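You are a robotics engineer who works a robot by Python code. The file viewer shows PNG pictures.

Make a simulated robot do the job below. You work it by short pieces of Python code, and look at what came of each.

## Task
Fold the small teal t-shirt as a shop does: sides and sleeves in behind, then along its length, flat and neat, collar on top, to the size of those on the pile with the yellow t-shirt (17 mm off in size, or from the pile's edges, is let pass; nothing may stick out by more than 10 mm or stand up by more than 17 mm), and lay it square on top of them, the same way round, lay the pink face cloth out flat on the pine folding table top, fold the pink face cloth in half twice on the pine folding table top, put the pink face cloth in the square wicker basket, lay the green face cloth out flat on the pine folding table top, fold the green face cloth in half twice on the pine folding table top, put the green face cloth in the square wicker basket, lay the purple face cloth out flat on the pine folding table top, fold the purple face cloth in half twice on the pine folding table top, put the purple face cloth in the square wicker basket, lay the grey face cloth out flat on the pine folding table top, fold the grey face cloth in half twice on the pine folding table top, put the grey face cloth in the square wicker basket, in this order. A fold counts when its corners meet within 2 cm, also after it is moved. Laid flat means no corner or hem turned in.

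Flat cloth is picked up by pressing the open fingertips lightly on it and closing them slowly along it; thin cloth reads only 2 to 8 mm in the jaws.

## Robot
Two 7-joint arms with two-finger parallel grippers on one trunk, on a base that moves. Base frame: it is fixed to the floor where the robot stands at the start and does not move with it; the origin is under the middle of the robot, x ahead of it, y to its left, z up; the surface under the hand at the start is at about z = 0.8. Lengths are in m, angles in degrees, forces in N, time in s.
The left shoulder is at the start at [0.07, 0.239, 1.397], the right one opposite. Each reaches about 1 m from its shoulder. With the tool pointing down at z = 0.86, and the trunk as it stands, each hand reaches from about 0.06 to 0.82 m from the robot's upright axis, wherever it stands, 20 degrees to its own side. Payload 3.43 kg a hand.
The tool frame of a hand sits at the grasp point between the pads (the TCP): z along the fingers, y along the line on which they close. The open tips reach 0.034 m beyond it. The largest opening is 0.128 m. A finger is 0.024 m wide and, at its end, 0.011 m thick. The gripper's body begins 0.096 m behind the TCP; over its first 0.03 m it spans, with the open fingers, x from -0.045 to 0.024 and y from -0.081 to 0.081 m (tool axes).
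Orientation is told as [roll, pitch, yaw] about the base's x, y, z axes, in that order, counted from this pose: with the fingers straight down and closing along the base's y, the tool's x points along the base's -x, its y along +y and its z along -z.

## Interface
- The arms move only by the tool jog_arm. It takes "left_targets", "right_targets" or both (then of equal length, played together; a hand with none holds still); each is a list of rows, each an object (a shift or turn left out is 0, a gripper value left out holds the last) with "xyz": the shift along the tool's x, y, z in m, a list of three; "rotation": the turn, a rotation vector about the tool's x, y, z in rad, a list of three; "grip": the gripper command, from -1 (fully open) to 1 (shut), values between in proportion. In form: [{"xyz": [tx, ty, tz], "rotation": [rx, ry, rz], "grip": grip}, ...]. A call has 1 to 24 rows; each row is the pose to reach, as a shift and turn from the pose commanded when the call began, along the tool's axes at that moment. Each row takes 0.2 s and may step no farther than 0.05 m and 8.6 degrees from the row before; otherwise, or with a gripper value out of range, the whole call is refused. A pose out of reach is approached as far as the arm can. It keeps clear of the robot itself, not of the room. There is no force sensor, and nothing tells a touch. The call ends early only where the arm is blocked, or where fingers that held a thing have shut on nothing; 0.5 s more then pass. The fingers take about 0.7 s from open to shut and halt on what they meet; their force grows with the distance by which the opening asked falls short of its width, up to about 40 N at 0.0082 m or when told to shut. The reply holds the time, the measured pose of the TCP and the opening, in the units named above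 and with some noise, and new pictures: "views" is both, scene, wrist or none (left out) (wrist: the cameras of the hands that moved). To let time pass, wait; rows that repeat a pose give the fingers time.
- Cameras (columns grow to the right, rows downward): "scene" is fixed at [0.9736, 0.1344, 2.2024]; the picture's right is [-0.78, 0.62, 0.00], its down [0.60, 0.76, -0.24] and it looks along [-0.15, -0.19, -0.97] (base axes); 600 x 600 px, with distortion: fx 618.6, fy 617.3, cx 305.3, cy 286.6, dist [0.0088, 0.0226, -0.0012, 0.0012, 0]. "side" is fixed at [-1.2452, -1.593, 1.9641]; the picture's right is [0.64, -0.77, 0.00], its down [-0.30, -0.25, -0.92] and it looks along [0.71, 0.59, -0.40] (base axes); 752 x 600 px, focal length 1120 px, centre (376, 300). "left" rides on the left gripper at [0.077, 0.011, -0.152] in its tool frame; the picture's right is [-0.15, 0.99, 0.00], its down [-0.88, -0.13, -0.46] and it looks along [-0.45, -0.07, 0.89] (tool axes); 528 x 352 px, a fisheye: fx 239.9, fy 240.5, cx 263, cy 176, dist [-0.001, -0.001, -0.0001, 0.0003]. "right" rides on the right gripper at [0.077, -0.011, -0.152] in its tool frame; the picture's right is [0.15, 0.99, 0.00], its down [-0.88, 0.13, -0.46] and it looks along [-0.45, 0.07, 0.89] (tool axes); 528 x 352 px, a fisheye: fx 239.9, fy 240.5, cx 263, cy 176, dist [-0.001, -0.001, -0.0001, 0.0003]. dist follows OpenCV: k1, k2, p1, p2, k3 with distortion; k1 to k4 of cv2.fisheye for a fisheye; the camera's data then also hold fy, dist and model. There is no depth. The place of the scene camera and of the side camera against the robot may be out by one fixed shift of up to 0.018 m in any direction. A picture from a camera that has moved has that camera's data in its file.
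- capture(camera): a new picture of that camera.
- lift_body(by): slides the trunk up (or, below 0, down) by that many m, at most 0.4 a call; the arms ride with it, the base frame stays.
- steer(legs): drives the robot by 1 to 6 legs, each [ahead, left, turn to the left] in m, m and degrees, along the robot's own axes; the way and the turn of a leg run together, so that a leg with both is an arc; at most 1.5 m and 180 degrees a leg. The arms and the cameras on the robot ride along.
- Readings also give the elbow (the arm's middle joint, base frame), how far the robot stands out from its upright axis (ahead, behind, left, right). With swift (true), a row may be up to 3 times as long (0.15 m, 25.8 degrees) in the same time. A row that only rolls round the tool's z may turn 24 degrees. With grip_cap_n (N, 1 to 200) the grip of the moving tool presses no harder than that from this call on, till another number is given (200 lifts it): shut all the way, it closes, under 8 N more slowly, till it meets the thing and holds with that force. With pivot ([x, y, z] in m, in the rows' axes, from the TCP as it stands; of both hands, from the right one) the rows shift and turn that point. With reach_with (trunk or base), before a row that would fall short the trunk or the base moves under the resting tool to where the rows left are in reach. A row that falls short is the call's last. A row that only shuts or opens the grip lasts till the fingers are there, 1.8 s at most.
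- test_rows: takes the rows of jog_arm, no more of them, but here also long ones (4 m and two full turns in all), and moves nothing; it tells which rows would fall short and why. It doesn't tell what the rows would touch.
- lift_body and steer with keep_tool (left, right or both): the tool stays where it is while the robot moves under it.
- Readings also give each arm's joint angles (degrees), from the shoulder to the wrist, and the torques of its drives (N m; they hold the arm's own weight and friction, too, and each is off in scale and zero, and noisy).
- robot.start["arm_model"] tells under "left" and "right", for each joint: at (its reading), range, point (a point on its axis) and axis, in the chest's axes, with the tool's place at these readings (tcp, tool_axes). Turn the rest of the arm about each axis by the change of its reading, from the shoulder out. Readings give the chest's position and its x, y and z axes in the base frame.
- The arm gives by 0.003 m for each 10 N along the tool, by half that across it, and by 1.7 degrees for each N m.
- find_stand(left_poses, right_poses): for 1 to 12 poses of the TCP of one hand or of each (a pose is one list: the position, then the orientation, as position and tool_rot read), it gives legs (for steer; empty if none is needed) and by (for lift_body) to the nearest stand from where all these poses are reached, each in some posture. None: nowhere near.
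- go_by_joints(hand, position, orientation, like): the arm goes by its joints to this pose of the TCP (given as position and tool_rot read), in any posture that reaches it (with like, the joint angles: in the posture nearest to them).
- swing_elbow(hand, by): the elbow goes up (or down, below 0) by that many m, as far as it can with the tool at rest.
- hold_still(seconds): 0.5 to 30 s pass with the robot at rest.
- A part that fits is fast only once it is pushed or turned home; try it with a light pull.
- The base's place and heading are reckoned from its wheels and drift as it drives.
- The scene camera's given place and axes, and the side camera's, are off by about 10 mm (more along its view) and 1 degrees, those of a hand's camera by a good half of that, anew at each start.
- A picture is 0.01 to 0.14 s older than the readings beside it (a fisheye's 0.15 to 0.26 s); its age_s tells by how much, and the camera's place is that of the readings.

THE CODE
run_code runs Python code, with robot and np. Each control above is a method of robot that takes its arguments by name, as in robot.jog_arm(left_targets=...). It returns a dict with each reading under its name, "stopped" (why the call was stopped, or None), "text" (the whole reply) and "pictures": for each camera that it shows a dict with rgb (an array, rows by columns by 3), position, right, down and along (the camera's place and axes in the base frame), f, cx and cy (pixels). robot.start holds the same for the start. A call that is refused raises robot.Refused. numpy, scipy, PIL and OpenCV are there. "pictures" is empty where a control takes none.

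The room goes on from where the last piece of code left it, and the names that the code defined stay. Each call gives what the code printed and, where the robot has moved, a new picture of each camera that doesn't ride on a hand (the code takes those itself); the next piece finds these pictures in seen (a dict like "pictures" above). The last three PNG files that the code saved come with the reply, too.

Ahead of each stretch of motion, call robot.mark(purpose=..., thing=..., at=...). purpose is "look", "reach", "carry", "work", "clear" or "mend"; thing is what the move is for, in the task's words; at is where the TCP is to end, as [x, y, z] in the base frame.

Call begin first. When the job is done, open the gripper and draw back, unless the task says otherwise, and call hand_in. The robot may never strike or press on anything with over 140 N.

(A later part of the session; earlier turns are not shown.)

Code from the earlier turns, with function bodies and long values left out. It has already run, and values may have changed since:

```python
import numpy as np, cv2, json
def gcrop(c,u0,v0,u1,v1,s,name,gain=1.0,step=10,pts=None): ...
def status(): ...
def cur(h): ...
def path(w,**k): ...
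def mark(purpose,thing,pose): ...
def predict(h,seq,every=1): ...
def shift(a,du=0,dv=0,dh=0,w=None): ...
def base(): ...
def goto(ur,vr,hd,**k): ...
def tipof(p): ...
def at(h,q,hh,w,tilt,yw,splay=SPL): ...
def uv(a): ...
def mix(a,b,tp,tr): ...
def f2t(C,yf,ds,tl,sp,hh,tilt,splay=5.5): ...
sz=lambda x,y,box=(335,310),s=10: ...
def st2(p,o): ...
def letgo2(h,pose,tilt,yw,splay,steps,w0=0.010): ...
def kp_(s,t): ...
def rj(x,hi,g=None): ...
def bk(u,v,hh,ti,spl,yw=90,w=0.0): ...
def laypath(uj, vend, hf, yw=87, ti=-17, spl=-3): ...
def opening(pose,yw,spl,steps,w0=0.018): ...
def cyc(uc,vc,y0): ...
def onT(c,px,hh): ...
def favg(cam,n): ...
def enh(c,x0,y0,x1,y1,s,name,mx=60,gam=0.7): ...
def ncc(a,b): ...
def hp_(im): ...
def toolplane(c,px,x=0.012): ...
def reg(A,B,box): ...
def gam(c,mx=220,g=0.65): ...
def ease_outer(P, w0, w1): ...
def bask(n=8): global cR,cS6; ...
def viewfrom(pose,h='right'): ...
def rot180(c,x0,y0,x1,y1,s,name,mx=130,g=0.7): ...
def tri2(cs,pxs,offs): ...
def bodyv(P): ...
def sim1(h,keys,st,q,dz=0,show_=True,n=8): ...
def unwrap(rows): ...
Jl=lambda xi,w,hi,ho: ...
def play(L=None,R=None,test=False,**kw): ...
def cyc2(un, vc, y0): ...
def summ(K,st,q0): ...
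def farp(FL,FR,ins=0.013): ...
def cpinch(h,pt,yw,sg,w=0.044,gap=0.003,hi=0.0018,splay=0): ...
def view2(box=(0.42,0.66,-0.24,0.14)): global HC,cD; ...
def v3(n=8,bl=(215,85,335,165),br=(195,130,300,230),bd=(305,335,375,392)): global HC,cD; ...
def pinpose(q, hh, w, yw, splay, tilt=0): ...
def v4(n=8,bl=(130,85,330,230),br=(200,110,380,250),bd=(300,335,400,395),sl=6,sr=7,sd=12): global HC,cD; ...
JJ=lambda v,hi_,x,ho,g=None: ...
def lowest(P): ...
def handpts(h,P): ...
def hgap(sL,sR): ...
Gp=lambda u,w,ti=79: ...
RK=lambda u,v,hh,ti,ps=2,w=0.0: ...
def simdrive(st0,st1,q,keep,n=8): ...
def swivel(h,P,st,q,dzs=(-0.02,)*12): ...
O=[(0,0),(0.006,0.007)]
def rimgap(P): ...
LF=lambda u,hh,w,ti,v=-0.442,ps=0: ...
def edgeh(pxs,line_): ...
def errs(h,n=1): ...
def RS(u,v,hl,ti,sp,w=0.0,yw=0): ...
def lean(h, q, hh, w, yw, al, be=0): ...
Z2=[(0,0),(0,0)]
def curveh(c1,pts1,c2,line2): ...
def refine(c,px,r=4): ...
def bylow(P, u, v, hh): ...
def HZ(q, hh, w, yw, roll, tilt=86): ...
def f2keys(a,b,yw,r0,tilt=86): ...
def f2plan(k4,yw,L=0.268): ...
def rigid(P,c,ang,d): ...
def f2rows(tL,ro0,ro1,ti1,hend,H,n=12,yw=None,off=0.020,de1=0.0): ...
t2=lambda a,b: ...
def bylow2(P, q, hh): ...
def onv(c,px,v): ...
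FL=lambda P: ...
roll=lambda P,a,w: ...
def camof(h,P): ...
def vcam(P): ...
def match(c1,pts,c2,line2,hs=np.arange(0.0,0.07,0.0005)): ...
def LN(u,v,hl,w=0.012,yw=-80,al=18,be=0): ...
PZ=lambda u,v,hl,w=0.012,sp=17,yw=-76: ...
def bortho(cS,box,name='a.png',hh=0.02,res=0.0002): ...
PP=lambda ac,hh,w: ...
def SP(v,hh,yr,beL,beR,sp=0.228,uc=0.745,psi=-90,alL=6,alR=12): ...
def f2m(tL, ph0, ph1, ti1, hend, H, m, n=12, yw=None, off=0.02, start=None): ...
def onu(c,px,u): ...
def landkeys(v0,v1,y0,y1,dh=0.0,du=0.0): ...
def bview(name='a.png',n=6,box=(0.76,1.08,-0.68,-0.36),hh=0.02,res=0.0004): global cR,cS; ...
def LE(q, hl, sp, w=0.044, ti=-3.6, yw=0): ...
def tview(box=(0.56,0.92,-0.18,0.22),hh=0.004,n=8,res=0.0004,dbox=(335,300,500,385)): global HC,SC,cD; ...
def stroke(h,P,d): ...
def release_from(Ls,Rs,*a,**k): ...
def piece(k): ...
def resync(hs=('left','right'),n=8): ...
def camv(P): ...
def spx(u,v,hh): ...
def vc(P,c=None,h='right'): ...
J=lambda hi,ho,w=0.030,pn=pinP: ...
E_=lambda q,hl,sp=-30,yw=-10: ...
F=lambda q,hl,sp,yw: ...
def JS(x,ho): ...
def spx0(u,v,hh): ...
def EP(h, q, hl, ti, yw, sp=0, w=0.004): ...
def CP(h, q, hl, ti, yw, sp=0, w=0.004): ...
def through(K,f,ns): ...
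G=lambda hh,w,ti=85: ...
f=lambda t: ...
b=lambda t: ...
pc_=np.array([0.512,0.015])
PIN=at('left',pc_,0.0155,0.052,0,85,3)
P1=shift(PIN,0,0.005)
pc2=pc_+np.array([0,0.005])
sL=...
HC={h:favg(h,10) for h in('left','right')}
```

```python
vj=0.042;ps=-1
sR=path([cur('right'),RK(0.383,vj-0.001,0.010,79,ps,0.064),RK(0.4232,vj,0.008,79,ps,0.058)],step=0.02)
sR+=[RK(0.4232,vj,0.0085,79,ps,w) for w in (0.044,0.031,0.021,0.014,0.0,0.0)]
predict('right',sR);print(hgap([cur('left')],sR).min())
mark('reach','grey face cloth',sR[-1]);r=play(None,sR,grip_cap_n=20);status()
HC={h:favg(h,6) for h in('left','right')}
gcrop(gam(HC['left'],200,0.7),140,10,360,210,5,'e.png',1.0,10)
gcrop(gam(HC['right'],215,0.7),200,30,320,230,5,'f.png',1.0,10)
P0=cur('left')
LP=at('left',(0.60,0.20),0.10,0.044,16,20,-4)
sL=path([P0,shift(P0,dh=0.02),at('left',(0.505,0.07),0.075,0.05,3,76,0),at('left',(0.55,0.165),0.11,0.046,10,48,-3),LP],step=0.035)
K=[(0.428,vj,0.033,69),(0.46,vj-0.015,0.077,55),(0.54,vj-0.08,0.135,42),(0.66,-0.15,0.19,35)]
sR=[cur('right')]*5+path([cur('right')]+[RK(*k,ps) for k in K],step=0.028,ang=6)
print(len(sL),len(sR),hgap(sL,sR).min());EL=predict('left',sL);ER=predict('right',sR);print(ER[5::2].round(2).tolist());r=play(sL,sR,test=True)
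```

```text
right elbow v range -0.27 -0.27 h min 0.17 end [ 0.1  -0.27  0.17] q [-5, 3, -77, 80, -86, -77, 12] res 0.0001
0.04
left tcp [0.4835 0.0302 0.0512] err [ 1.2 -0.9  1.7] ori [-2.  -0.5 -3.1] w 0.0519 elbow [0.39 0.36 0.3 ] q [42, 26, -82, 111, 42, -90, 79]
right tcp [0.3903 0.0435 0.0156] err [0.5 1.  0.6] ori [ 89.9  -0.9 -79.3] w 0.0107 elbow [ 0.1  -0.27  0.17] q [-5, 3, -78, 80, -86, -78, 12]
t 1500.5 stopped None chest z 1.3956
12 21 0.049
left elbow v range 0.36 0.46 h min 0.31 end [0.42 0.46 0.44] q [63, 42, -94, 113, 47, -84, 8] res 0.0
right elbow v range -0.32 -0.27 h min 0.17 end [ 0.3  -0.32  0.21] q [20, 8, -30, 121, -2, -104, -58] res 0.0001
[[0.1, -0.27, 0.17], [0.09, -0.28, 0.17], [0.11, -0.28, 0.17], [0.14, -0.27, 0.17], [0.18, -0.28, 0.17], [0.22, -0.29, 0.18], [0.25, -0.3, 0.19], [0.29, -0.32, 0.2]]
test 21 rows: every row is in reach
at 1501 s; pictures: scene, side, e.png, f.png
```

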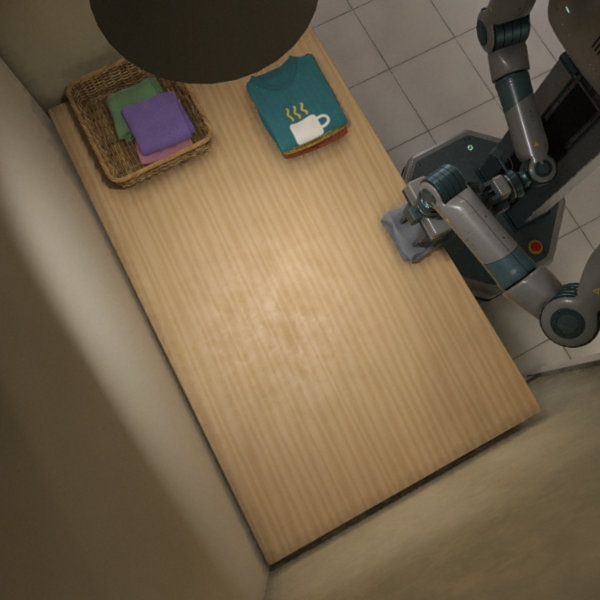

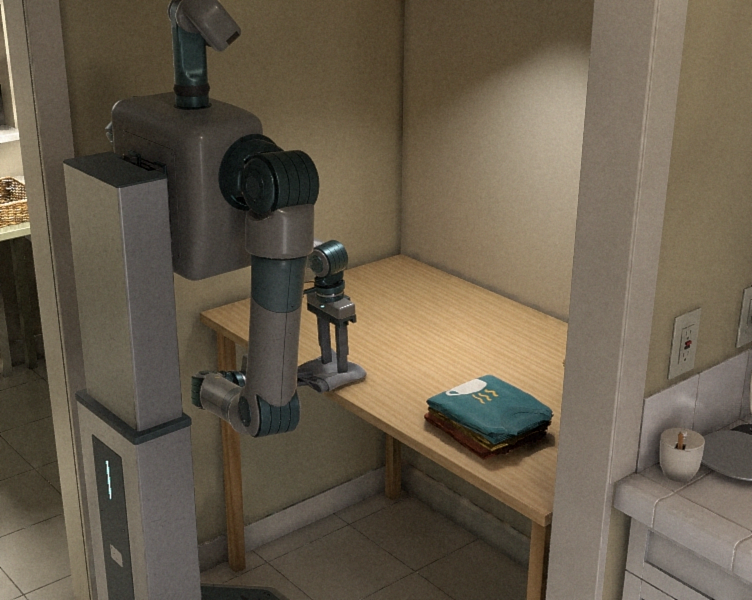

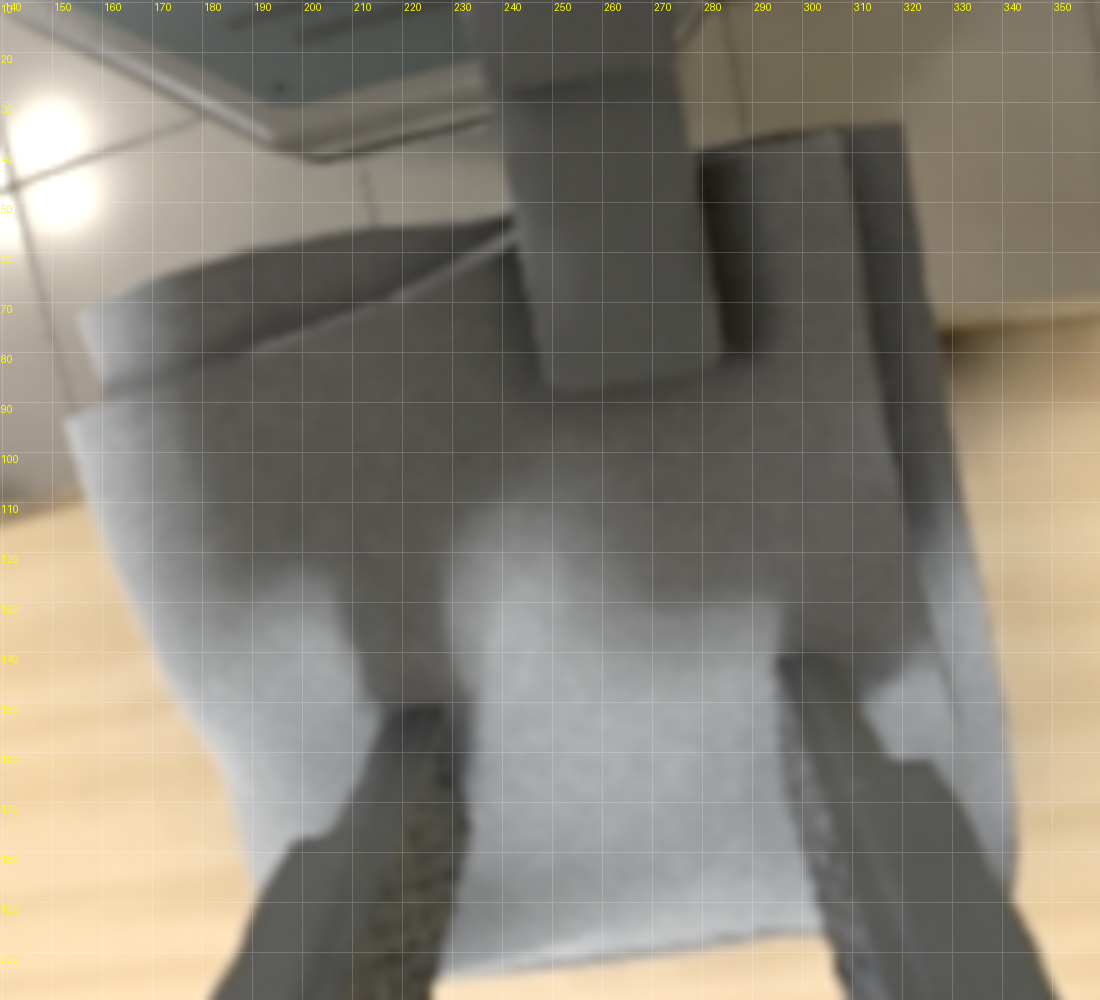

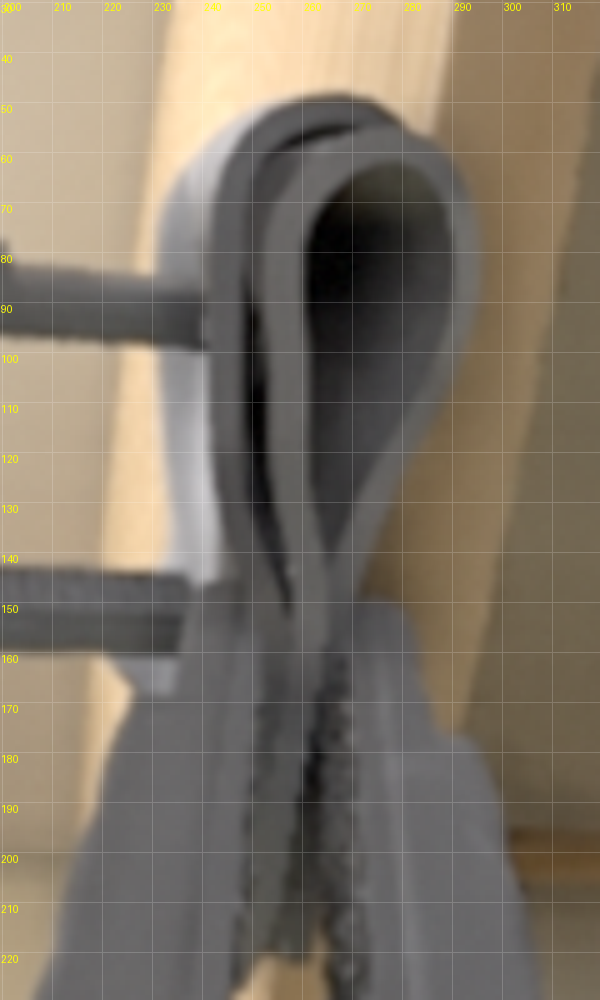

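```python
mark('carry','grey face cloth',RK(0.975,-0.535,0.21,20,-10));r=play(sL,sR,grip_cap_n=25);status()
if not r['bad']:
    goto(0.21,-0.04,0.85);status()
HC={h:favg(h,6) for h in('left','right')};cR=HC['right']
gcrop(gam(cR,170,0.7),200,30,340,240,5,'b.png',1.0,10)
cD=favg('side',8);gcrop(gam(cD,220,0.8),440,250,570,380,7,'d.png',1.0,10)
cS=favg('scene',8);bortho(cS,(0.70,0.95,-0.33,-0.05),'a.png',0.1,0.0003)
```

```text
left tcp [0.5925 0.1942 0.132 ] err [ 0.5 -0.4 -0.6] ori [-70.4   9.1 -13.6] w 0.0458 elbow [0.42 0.47 0.44] q [63, 42, -94, 114, 46, -85, 8]
right tcp [ 0.6405 -0.1486  0.2189] err [-0.  1.  1.] ori [ 89.2  -0.5 -35.1] w 0.0101 elbow [ 0.3  -0.33  0.21] q [20, 9, -31, 122, -1, -105, -57]
t 1505.3 stopped None chest z 1.396
base [ 0.2084 -0.0446  0.4526] None
left tcp [0.7429 0.1911 0.1322] err [0. 0. 0.] ori [-70.4   9.1 -13.6] w 0.0458 elbow [0.58 0.46 0.44] q [63, 42, -94, 114, 46, -85, 8]
right tcp [ 0.7907 -0.1518  0.2186] err [0. 0. 0.] ori [ 89.2  -0.5 -35.2] w 0.0101 elbow [ 0.45 -0.33  0.21] q [20, 9, -31, 122, -1, -105, -57]
t 1508.0 stopped None chest z 1.396
at 1508 s; pictures: scene, side, b.png, d.png, a.png
```

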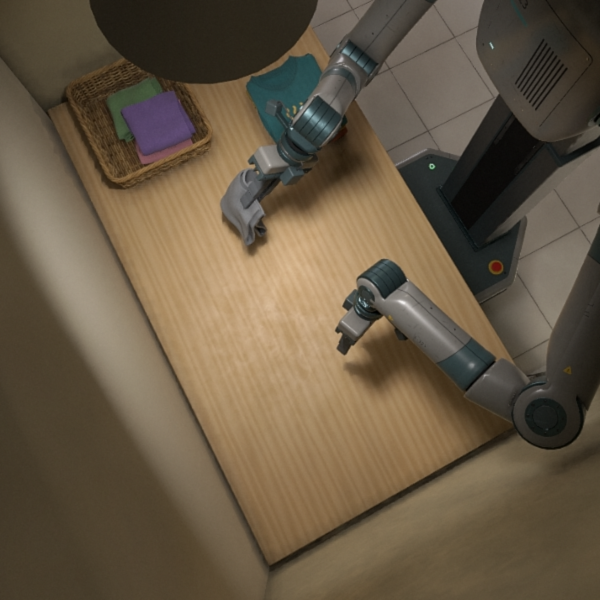

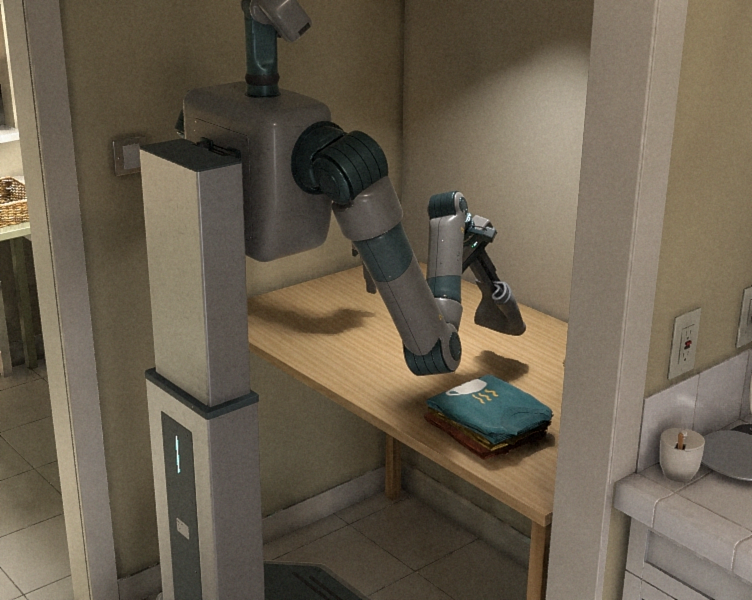

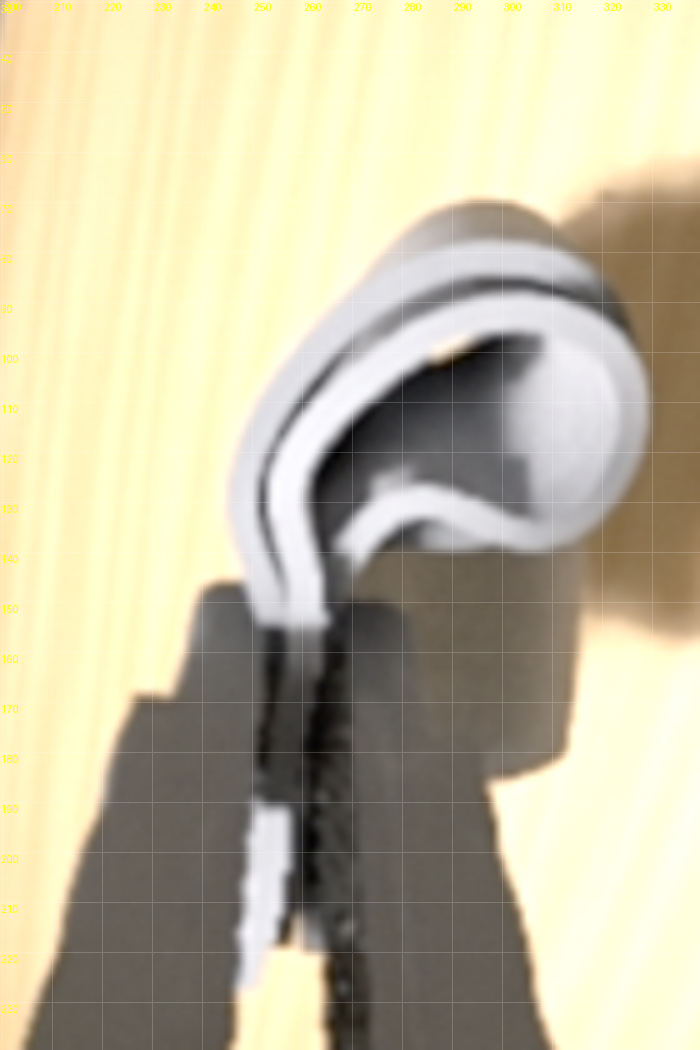

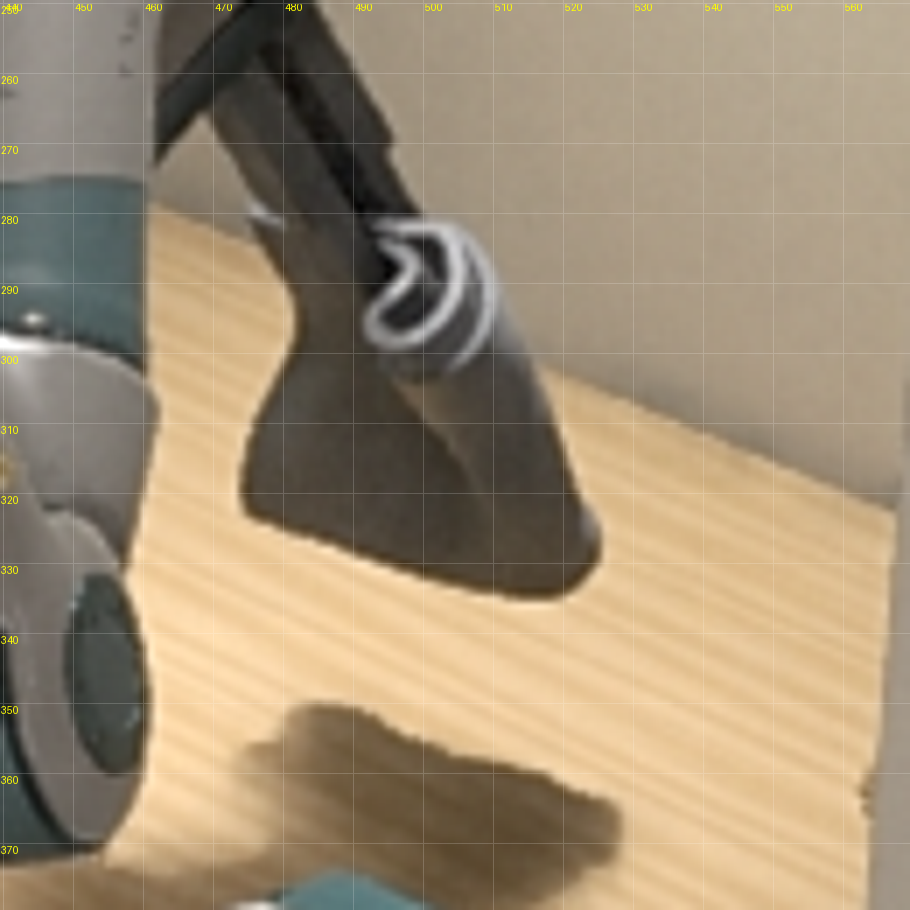

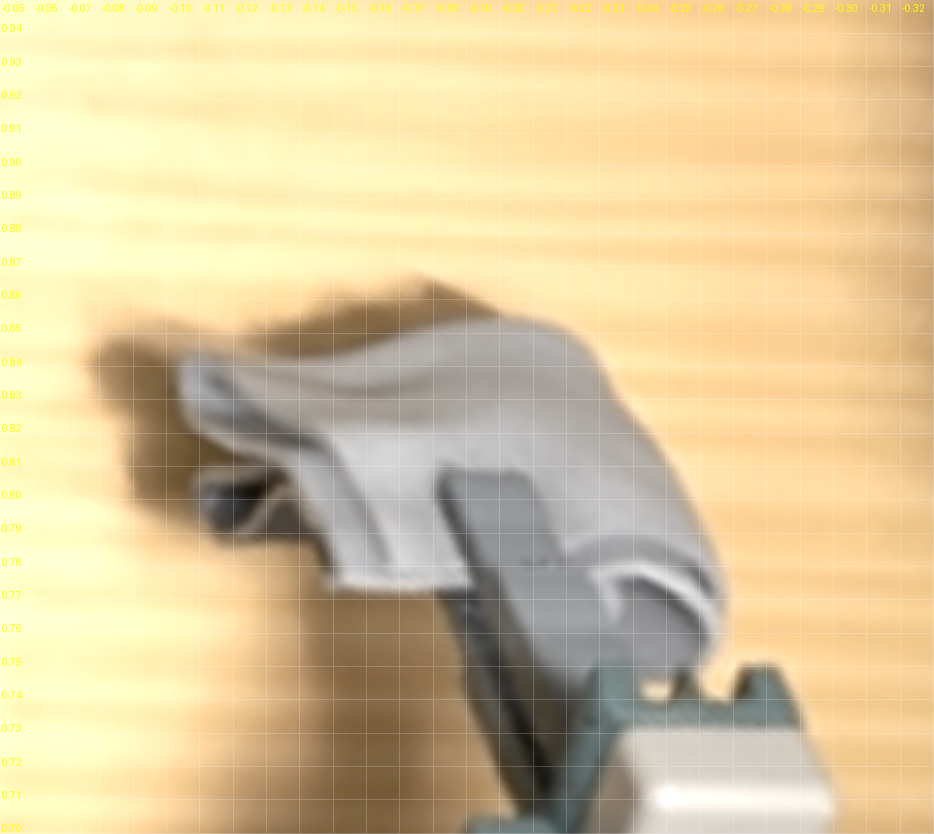

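```python
t0=tipof(cur('right'));print(t0,base())
for nm,a,b,c in(('lower corner',(311,181),(474.5,322),(0.795,-0.108)),('tube far',(296,70),(524,330),(0.845,-0.218))):
    X=tri2([cR,cD],[a,b],Z2);Y=tri2([cR,cS],[a,spx(*c,0.1)],O);print(nm,X,Y,(X[0]-t0).round(3),(Y[0]-t0).round(3))
```

```text
[ 0.81032761 -0.15203113  0.19081712] (np.float64(0.20837942410795146), np.float64(-0.044560299665624144), np.float64(0.4525696416601708))
lower corner (array([ 0.7981, -0.1064,  0.0879]), [0.0014, 0.0014]) (array([ 0.7946, -0.1092,  0.096 ]), [0.0, 0.0]) [-0.012  0.046 -0.103] [-0.016  0.043 -0.095]
tube far (array([ 0.839 , -0.2279,  0.0976]), [0.0004, 0.0004]) (array([ 0.8449, -0.2262,  0.0832]), [0.0018, 0.0018]) [ 0.029 -0.076 -0.093] [ 0.035 -0.074 -0.108]
at 1508 s; pictures: none, as the robot has not moved
```

```python
K=[(0.990,0.208,24,-0.526,-10),(0.990,0.188,25,-0.527,-10),(0.966,0.174,30,-0.529,-8),(0.940,0.159,35,-0.533,-5),(0.912,0.140,40,-0.537,-3),(0.884,0.117,43,-0.541,-1),(0.864,0.097,45,-0.543,0),(0.857,0.086,45,-0.543,0)]
LKs=[RK(u,v,h_,ti,ps_) for u,h_,ti,v,ps_ in K]
sR=path([cur('right'),RK(0.89,-0.255,0.226,33,-4),RK(0.945,-0.43,0.232,31,-7),RK(0.98,-0.51,0.222,26,-9),LKs[0]],step=0.035,ang=6)
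s2=path(LKs,step=0.02,ang=4)
vb=-0.543
RELy=[(0.8525,.081,.017,44),(.848,.079,.026,41),(.841,.077,.035,35),(.832,.077,.044,27),(.823,.079,.052,19),(.816,.082,.058,11),(.813,.087,.062,5)]
s4=[LF(u,h_,w,ti,vb) for u,h_,w,ti in RELy]+[LF(0.813,0.105,0.062,4,vb),LF(0.815,0.13,0.06,6,vb)]
E=predict('right',sR+s2);E4=predict('right',sR+s2+s4);print([rimgap(p) for p in s2[-4:]+s4]);r=play(None,sR+s2+s4,test=True)
print([camv(p).round(3) for p in (LKs[0],LKs[-1],s4[-1])],E4[-22:].round(3).tolist())
```

```text
right elbow v range -0.52 -0.33 h min 0.21 end [ 0.33 -0.51  0.24] q [3, 33, 6, 95, 34, -56, -92] res 0.0001
right elbow v range -0.53 -0.33 h min 0.21 end [ 0.49 -0.53  0.32] q [31, 37, -9, 80, 39, -102, -88] res 0.0001
[(0.078, 0.143), (0.064, 0.143), (0.047, 0.143), (0.038, 0.143), (0.032, 0.143), (0.029, 0.143), (0.027, 0.143), (0.025, 0.143), (0.02, 0.143), (0.016, 0.143), (0.013, 0.143), (0.022, 0.145), (0.044, 0.15)]
test 35 rows: every row is in reach
[array([ 0.907, -0.62 ,  0.382]), array([ 0.733, -0.65 ,  0.225]), array([ 0.836, -0.65 ,  0.319])] [[0.563, -0.481, 0.346], [0.559, -0.48, 0.341], [0.541, -0.483, 0.326], [0.516, -0.491, 0.309], [0.489, -0.498, 0.294], [0.463, -0.504, 0.282], [0.438, -0.509, 0.272], [0.414, -0.512, 0.263], [0.392, -0.514, 0.257], [0.372, -0.516, 0.252], [0.353, -0.516, 0.248], [0.337, -0.515, 0.244], [0.331, -0.514, 0.242], [0.336, -0.515, 0.244], [0.346, -0.519, 0.248], [0.366, -0.526, 0.258], [0.396, -0.532, 0.271], [0.427, -0.533, 0.285], [0.459, -0.53, 0.299], [0.486, -0.525, 0.312], [0.492, -0.527, 0.319], [0.488, -0.534, 0.322]]
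at 1508 s; pictures: scene, side
```

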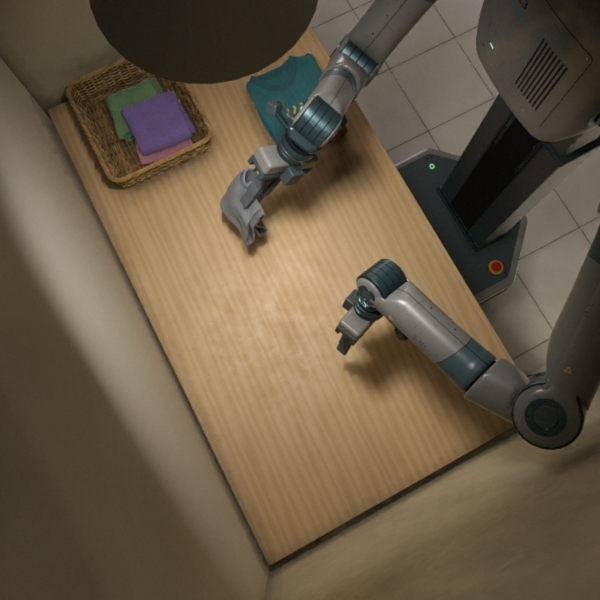

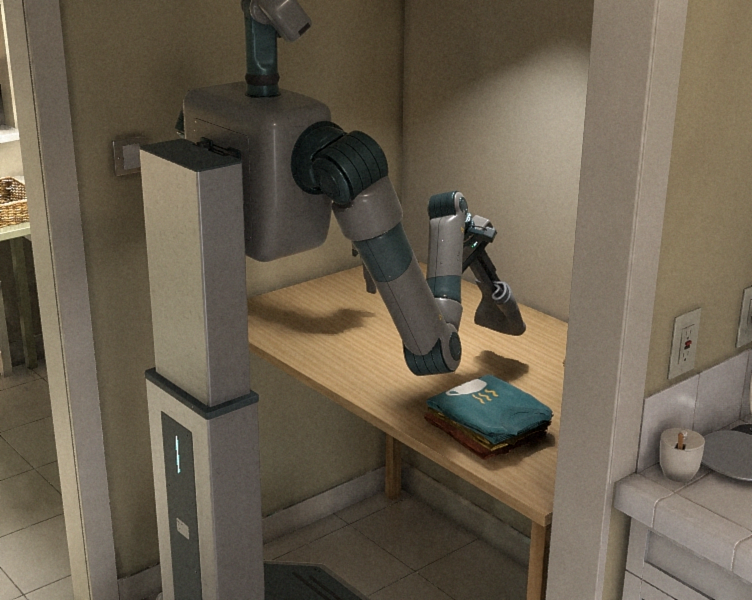

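```python
mark('carry','grey face cloth',LKs[-1]);r=play(None,sR,grip_cap_n=25);status();bview(hh=0.065)
cH=dict(cR);gcrop(gam(cR,170,0.7),220,40,420,230,5,'b.png',1.0,10)
```

```text
left tcp [0.7435 0.1899 0.132 ] err [ 0.6 -1.1 -0.2] ori [-70.4   9.1 -13.6] w 0.0458 elbow [0.58 0.46 0.44] q [63, 42, -94, 115, 46, -85, 9]
right tcp [ 0.9767 -0.5239  0.2384] err [ 0.4 -0.3 -0.7] ori [ 81.1  -4.  -23.7] w 0.0101 elbow [ 0.56 -0.49  0.34] q [42, 30, -8, 74, 26, -91, -82]
t 1512.3 stopped None chest z 1.3957
at 1512 s; pictures: scene, side, a.png, h.png, b.png
```

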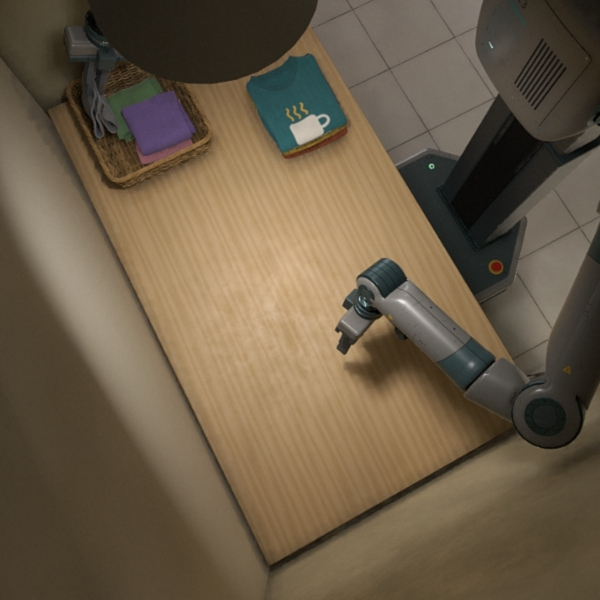

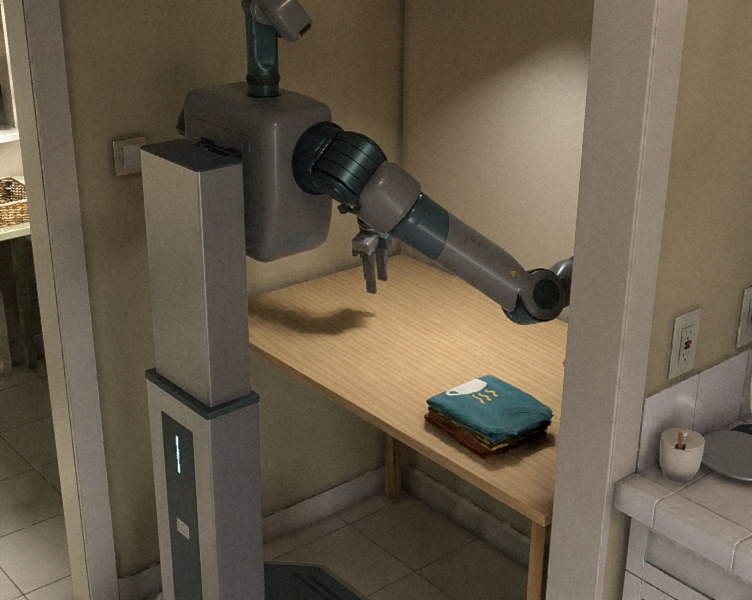

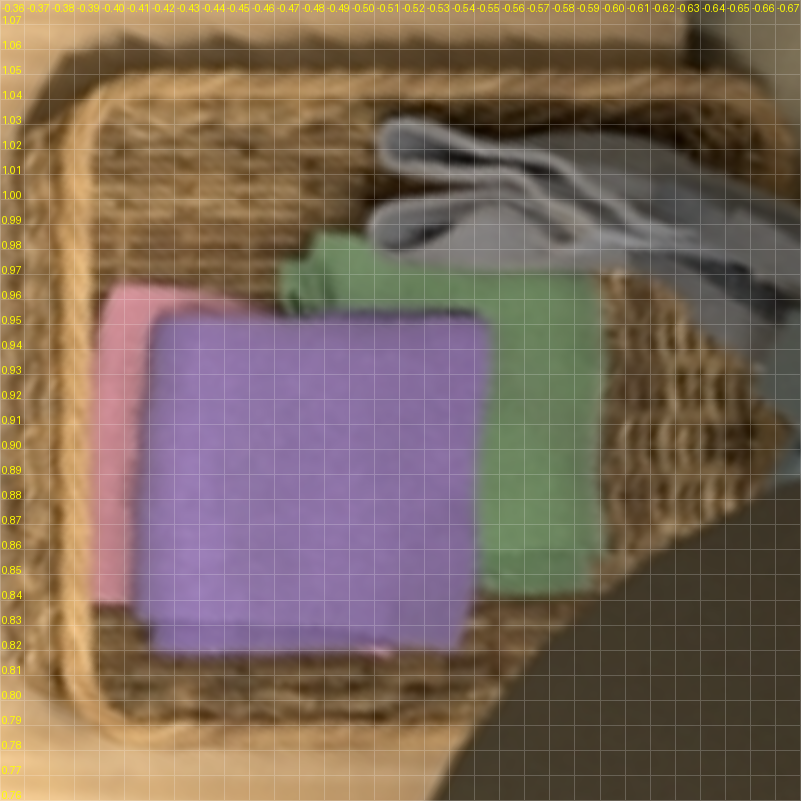

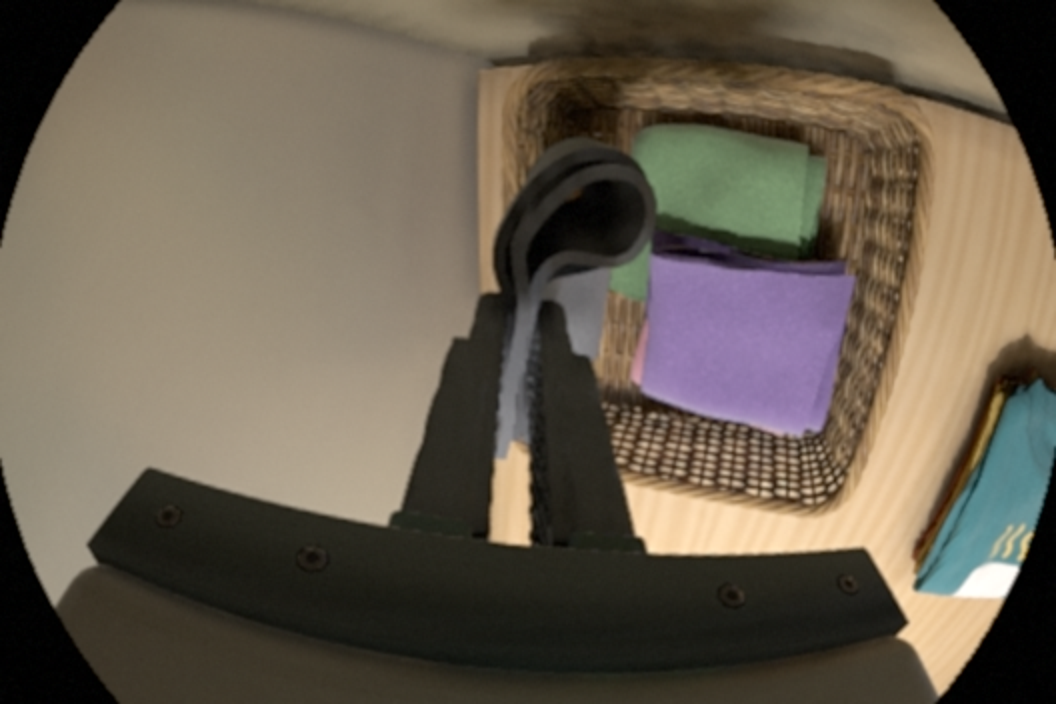

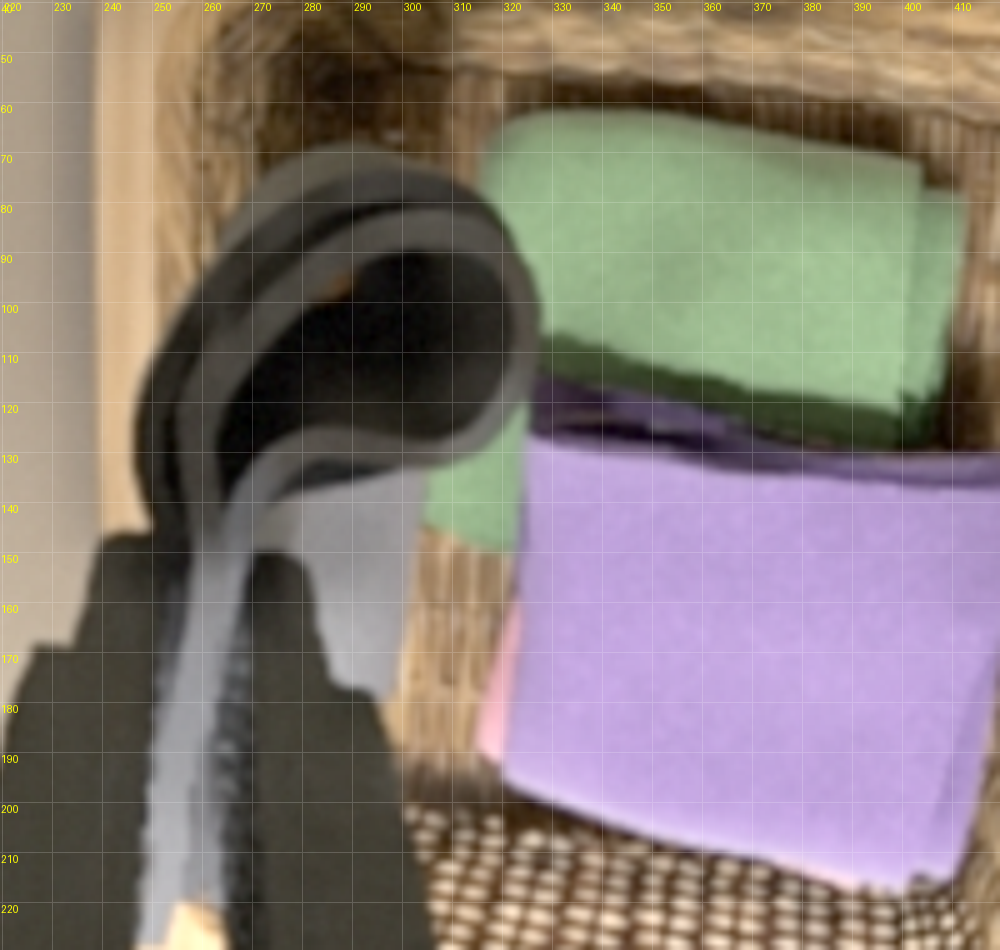

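```python
c1=vc(LF(0.817,0.11,0.06,6,-0.497))
print('purple upper crease',tri2([c1,cR],[(157,91),(324,127)],Z2),'k4',tri2([c1,cR],[(296,104.5),(427.5,137.5)],Z2),'tube far',tri2([c1,cR],[(164,175),(320,196)],Z2))
print('grey lower corner',tri2([cR,cS],[(297,178),spx(0.980,-0.505,0.065)],O))
s2=path([cur('right')]+LKs[1:6],step=0.018,ang=4);print([tipof(p).round(3).tolist() for p in s2])
```

```text
purple upper crease (array([ 0.9603, -0.5348,  0.0699]), [0.0012, 0.0012]) k4 (array([ 0.8226, -0.5388,  0.0564]), [0.0012, 0.0012]) tube far (array([ 0.96  , -0.4301,  0.0525]), [0.0023, 0.0023])
grey lower corner (array([ 0.9797, -0.4768,  0.1129]), [0.0016, 0.0016])
[[0.99, -0.526, 0.199], [0.983, -0.528, 0.185], [0.97, -0.529, 0.176], [0.956, -0.531, 0.168], [0.943, -0.533, 0.16], [0.929, -0.535, 0.152], [0.916, -0.536, 0.143], [0.903, -0.538, 0.133], [0.89, -0.54, 0.122], [0.884, -0.541, 0.117]]
at 1512 s; pictures: none, as the robot has not moved
```

```python
K=[(0.990,0.208,24,-0.526,-10),(0.990,0.184,25,-0.527,-10),(0.968,0.168,30,-0.529,-8),(0.942,0.153,35,-0.533,-5),(0.913,0.135,40,-0.537,-3),(0.885,0.112,43,-0.541,-1),(0.865,0.093,45,-0.543,0),(0.858,0.082,45,-0.543,0)]
LKs=[RK(u,v,h_,ti,ps_) for u,h_,ti,v,ps_ in K]
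s2=path([cur('right')]+LKs[1:6],step=0.018,ang=4);E=predict('right',s2)
r=play(None,s2,grip_cap_n=25);status();bview(hh=0.065)
gcrop(gam(cR,170,0.7),170,20,390,230,5,'b.png',1.0,10)
```

```text
right elbow v range -0.52 -0.48 h min 0.25 end [ 0.37 -0.52  0.25] q [9, 34, 4, 95, 33, -62, -89] res 0.0
left tcp [0.7433 0.1897 0.1321] err [ 0.4 -1.3 -0.1] ori [-70.4   9.1 -13.6] w 0.0458 elbow [0.58 0.46 0.44] q [63, 42, -94, 114, 46, -85, 8]
right tcp [ 0.8617 -0.5406  0.1367] err [-0.1 -0.  -0.2] ori [ 89.1  -0.7 -42.8] w 0.0101 elbow [ 0.37 -0.52  0.25] q [8, 34, 4, 95, 33, -62, -89]
t 1514.7 stopped None chest z 1.396
at 1515 s; pictures: scene, side, a.png, h.png, b.png
```

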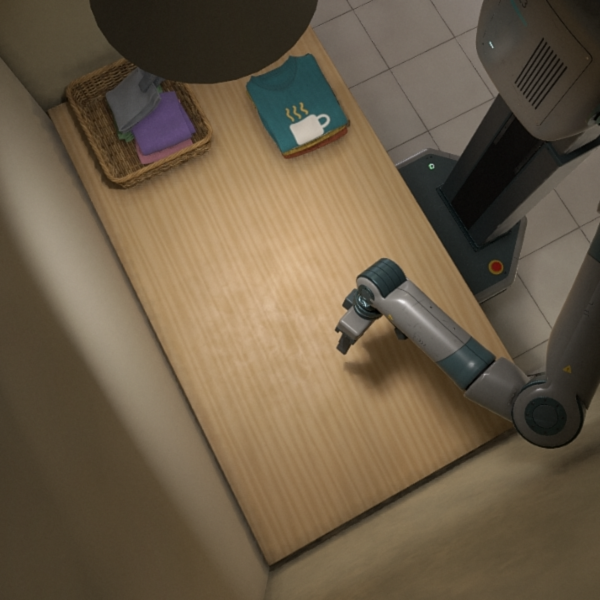

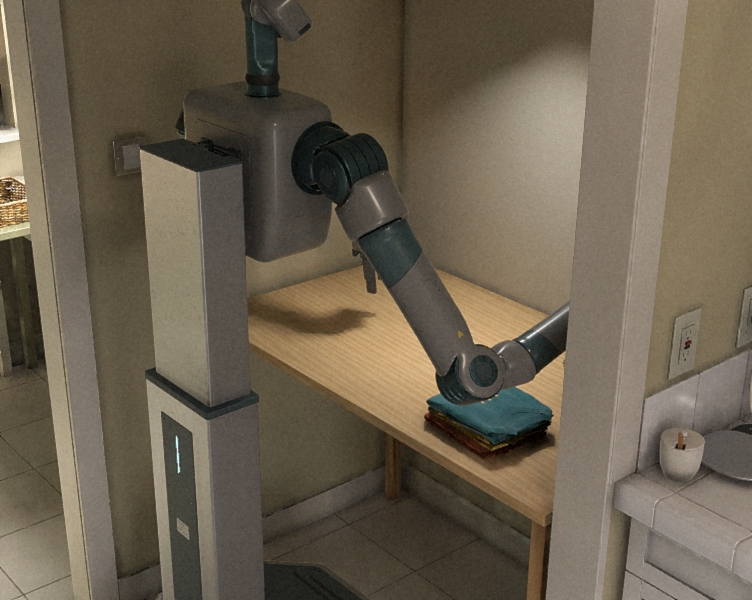

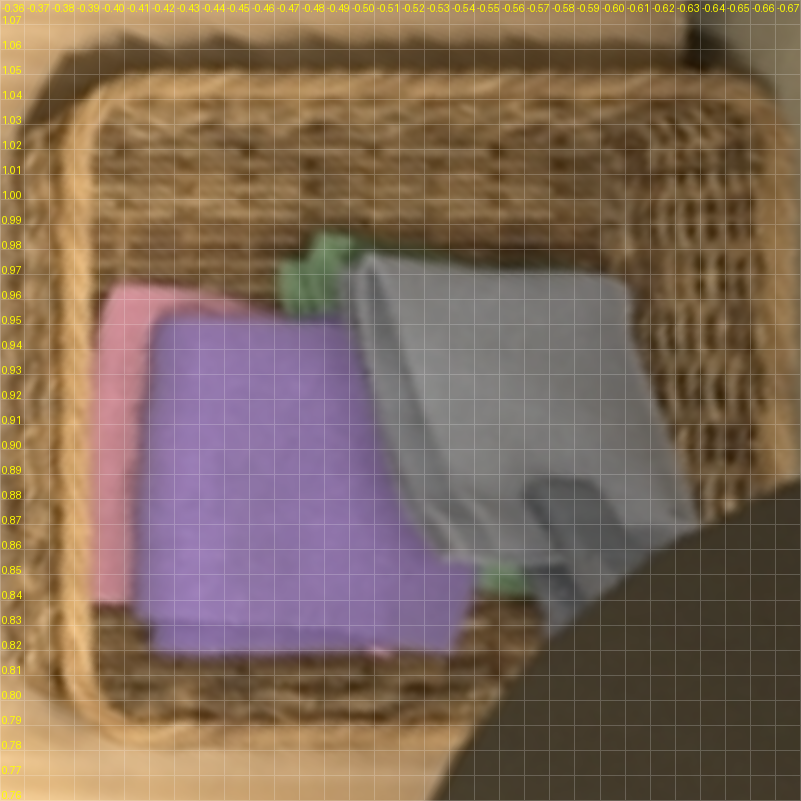

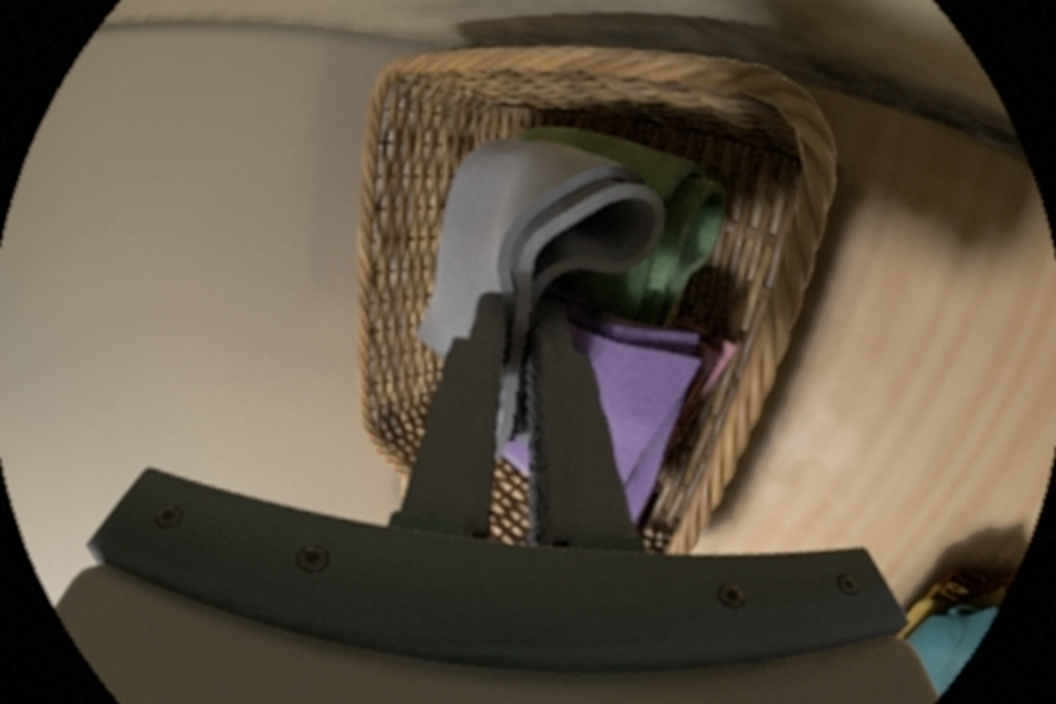

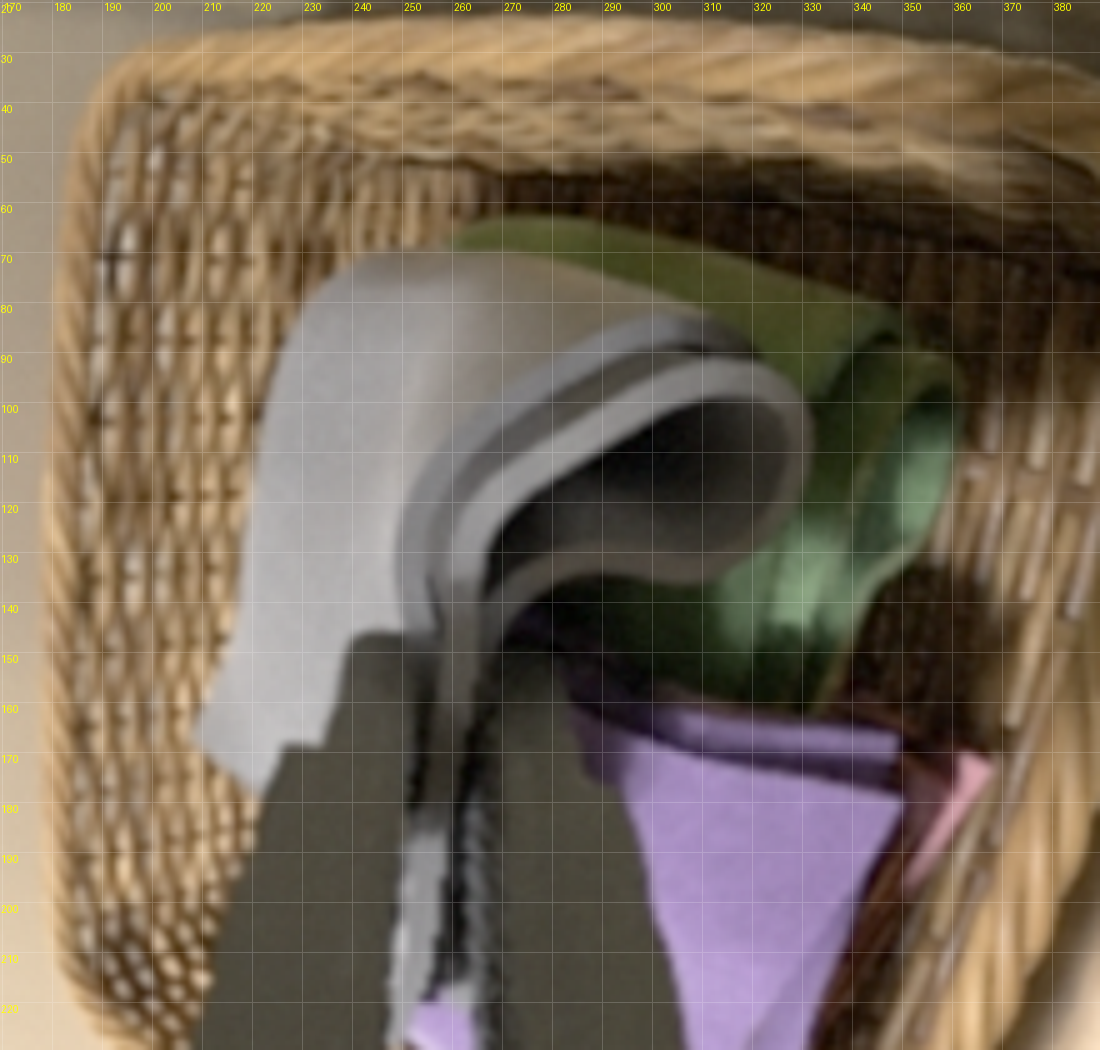

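```python
print('purple k4',tri2([cH,cR],[(427.5,137.5),(350.5,179)],Z2),'purple lower',tri2([cH,cR],[(423,130.5),(349,166.5)],Z2),'green tube near',tri2([cH,cR],[(403,72),(347,82)],Z2))
s3=path([cur('right')]+LKs[6:],step=0.014,ang=4);print([tipof(p).round(3).tolist() for p in s3],[lowest(p).round(4) for p in s3[-1:]],[rimgap(p) for p in s3[-2:]])
E=predict('right',s3)
r=play(None,s3,grip_cap_n=25);status();bview(box=(0.78,1.02,-0.68,-0.40),res=0.0003,hh=0.07)
gcrop(gam(cR,170,0.7),150,20,370,230,5,'b.png',1.0,10)
```

```text
purple k4 (array([ 0.8237, -0.5385,  0.0592]), [0.0004, 0.0004]) purple lower (array([ 0.8301, -0.5458,  0.0533]), [0.0008, 0.0008]) green tube near (array([ 0.8609, -0.6159,  0.0288]), [0.0004, 0.0004])
[[0.88, -0.541, 0.107], [0.871, -0.542, 0.098], [0.862, -0.543, 0.088], [0.858, -0.543, 0.082]] [array([ 0.8502, -0.531 ,  0.0742])] [(0.042, 0.143), (0.035, 0.143)]
right elbow v range -0.52 -0.52 h min 0.24 end [ 0.33 -0.52  0.24] q [3, 33, 6, 95, 34, -55, -92] res 0.0001
left tcp [0.7434 0.1898 0.132 ] err [ 0.5 -1.2 -0.2] ori [-70.4   9.1 -13.6] w 0.0458 elbow [0.58 0.46 0.44] q [63, 42, -94, 114, 46, -85, 8]
right tcp [ 0.8341 -0.5435  0.1066] err [ 0.1 -0.5  0.6] ori [ 89.8  -0.  -45.1] w 0.0101 elbow [ 0.33 -0.51  0.24] q [2, 33, 7, 96, 34, -55, -92]
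t 1516.2 stopped None chest z 1.3962
at 1516 s; pictures: scene, side, a.png, h.png, b.png
```

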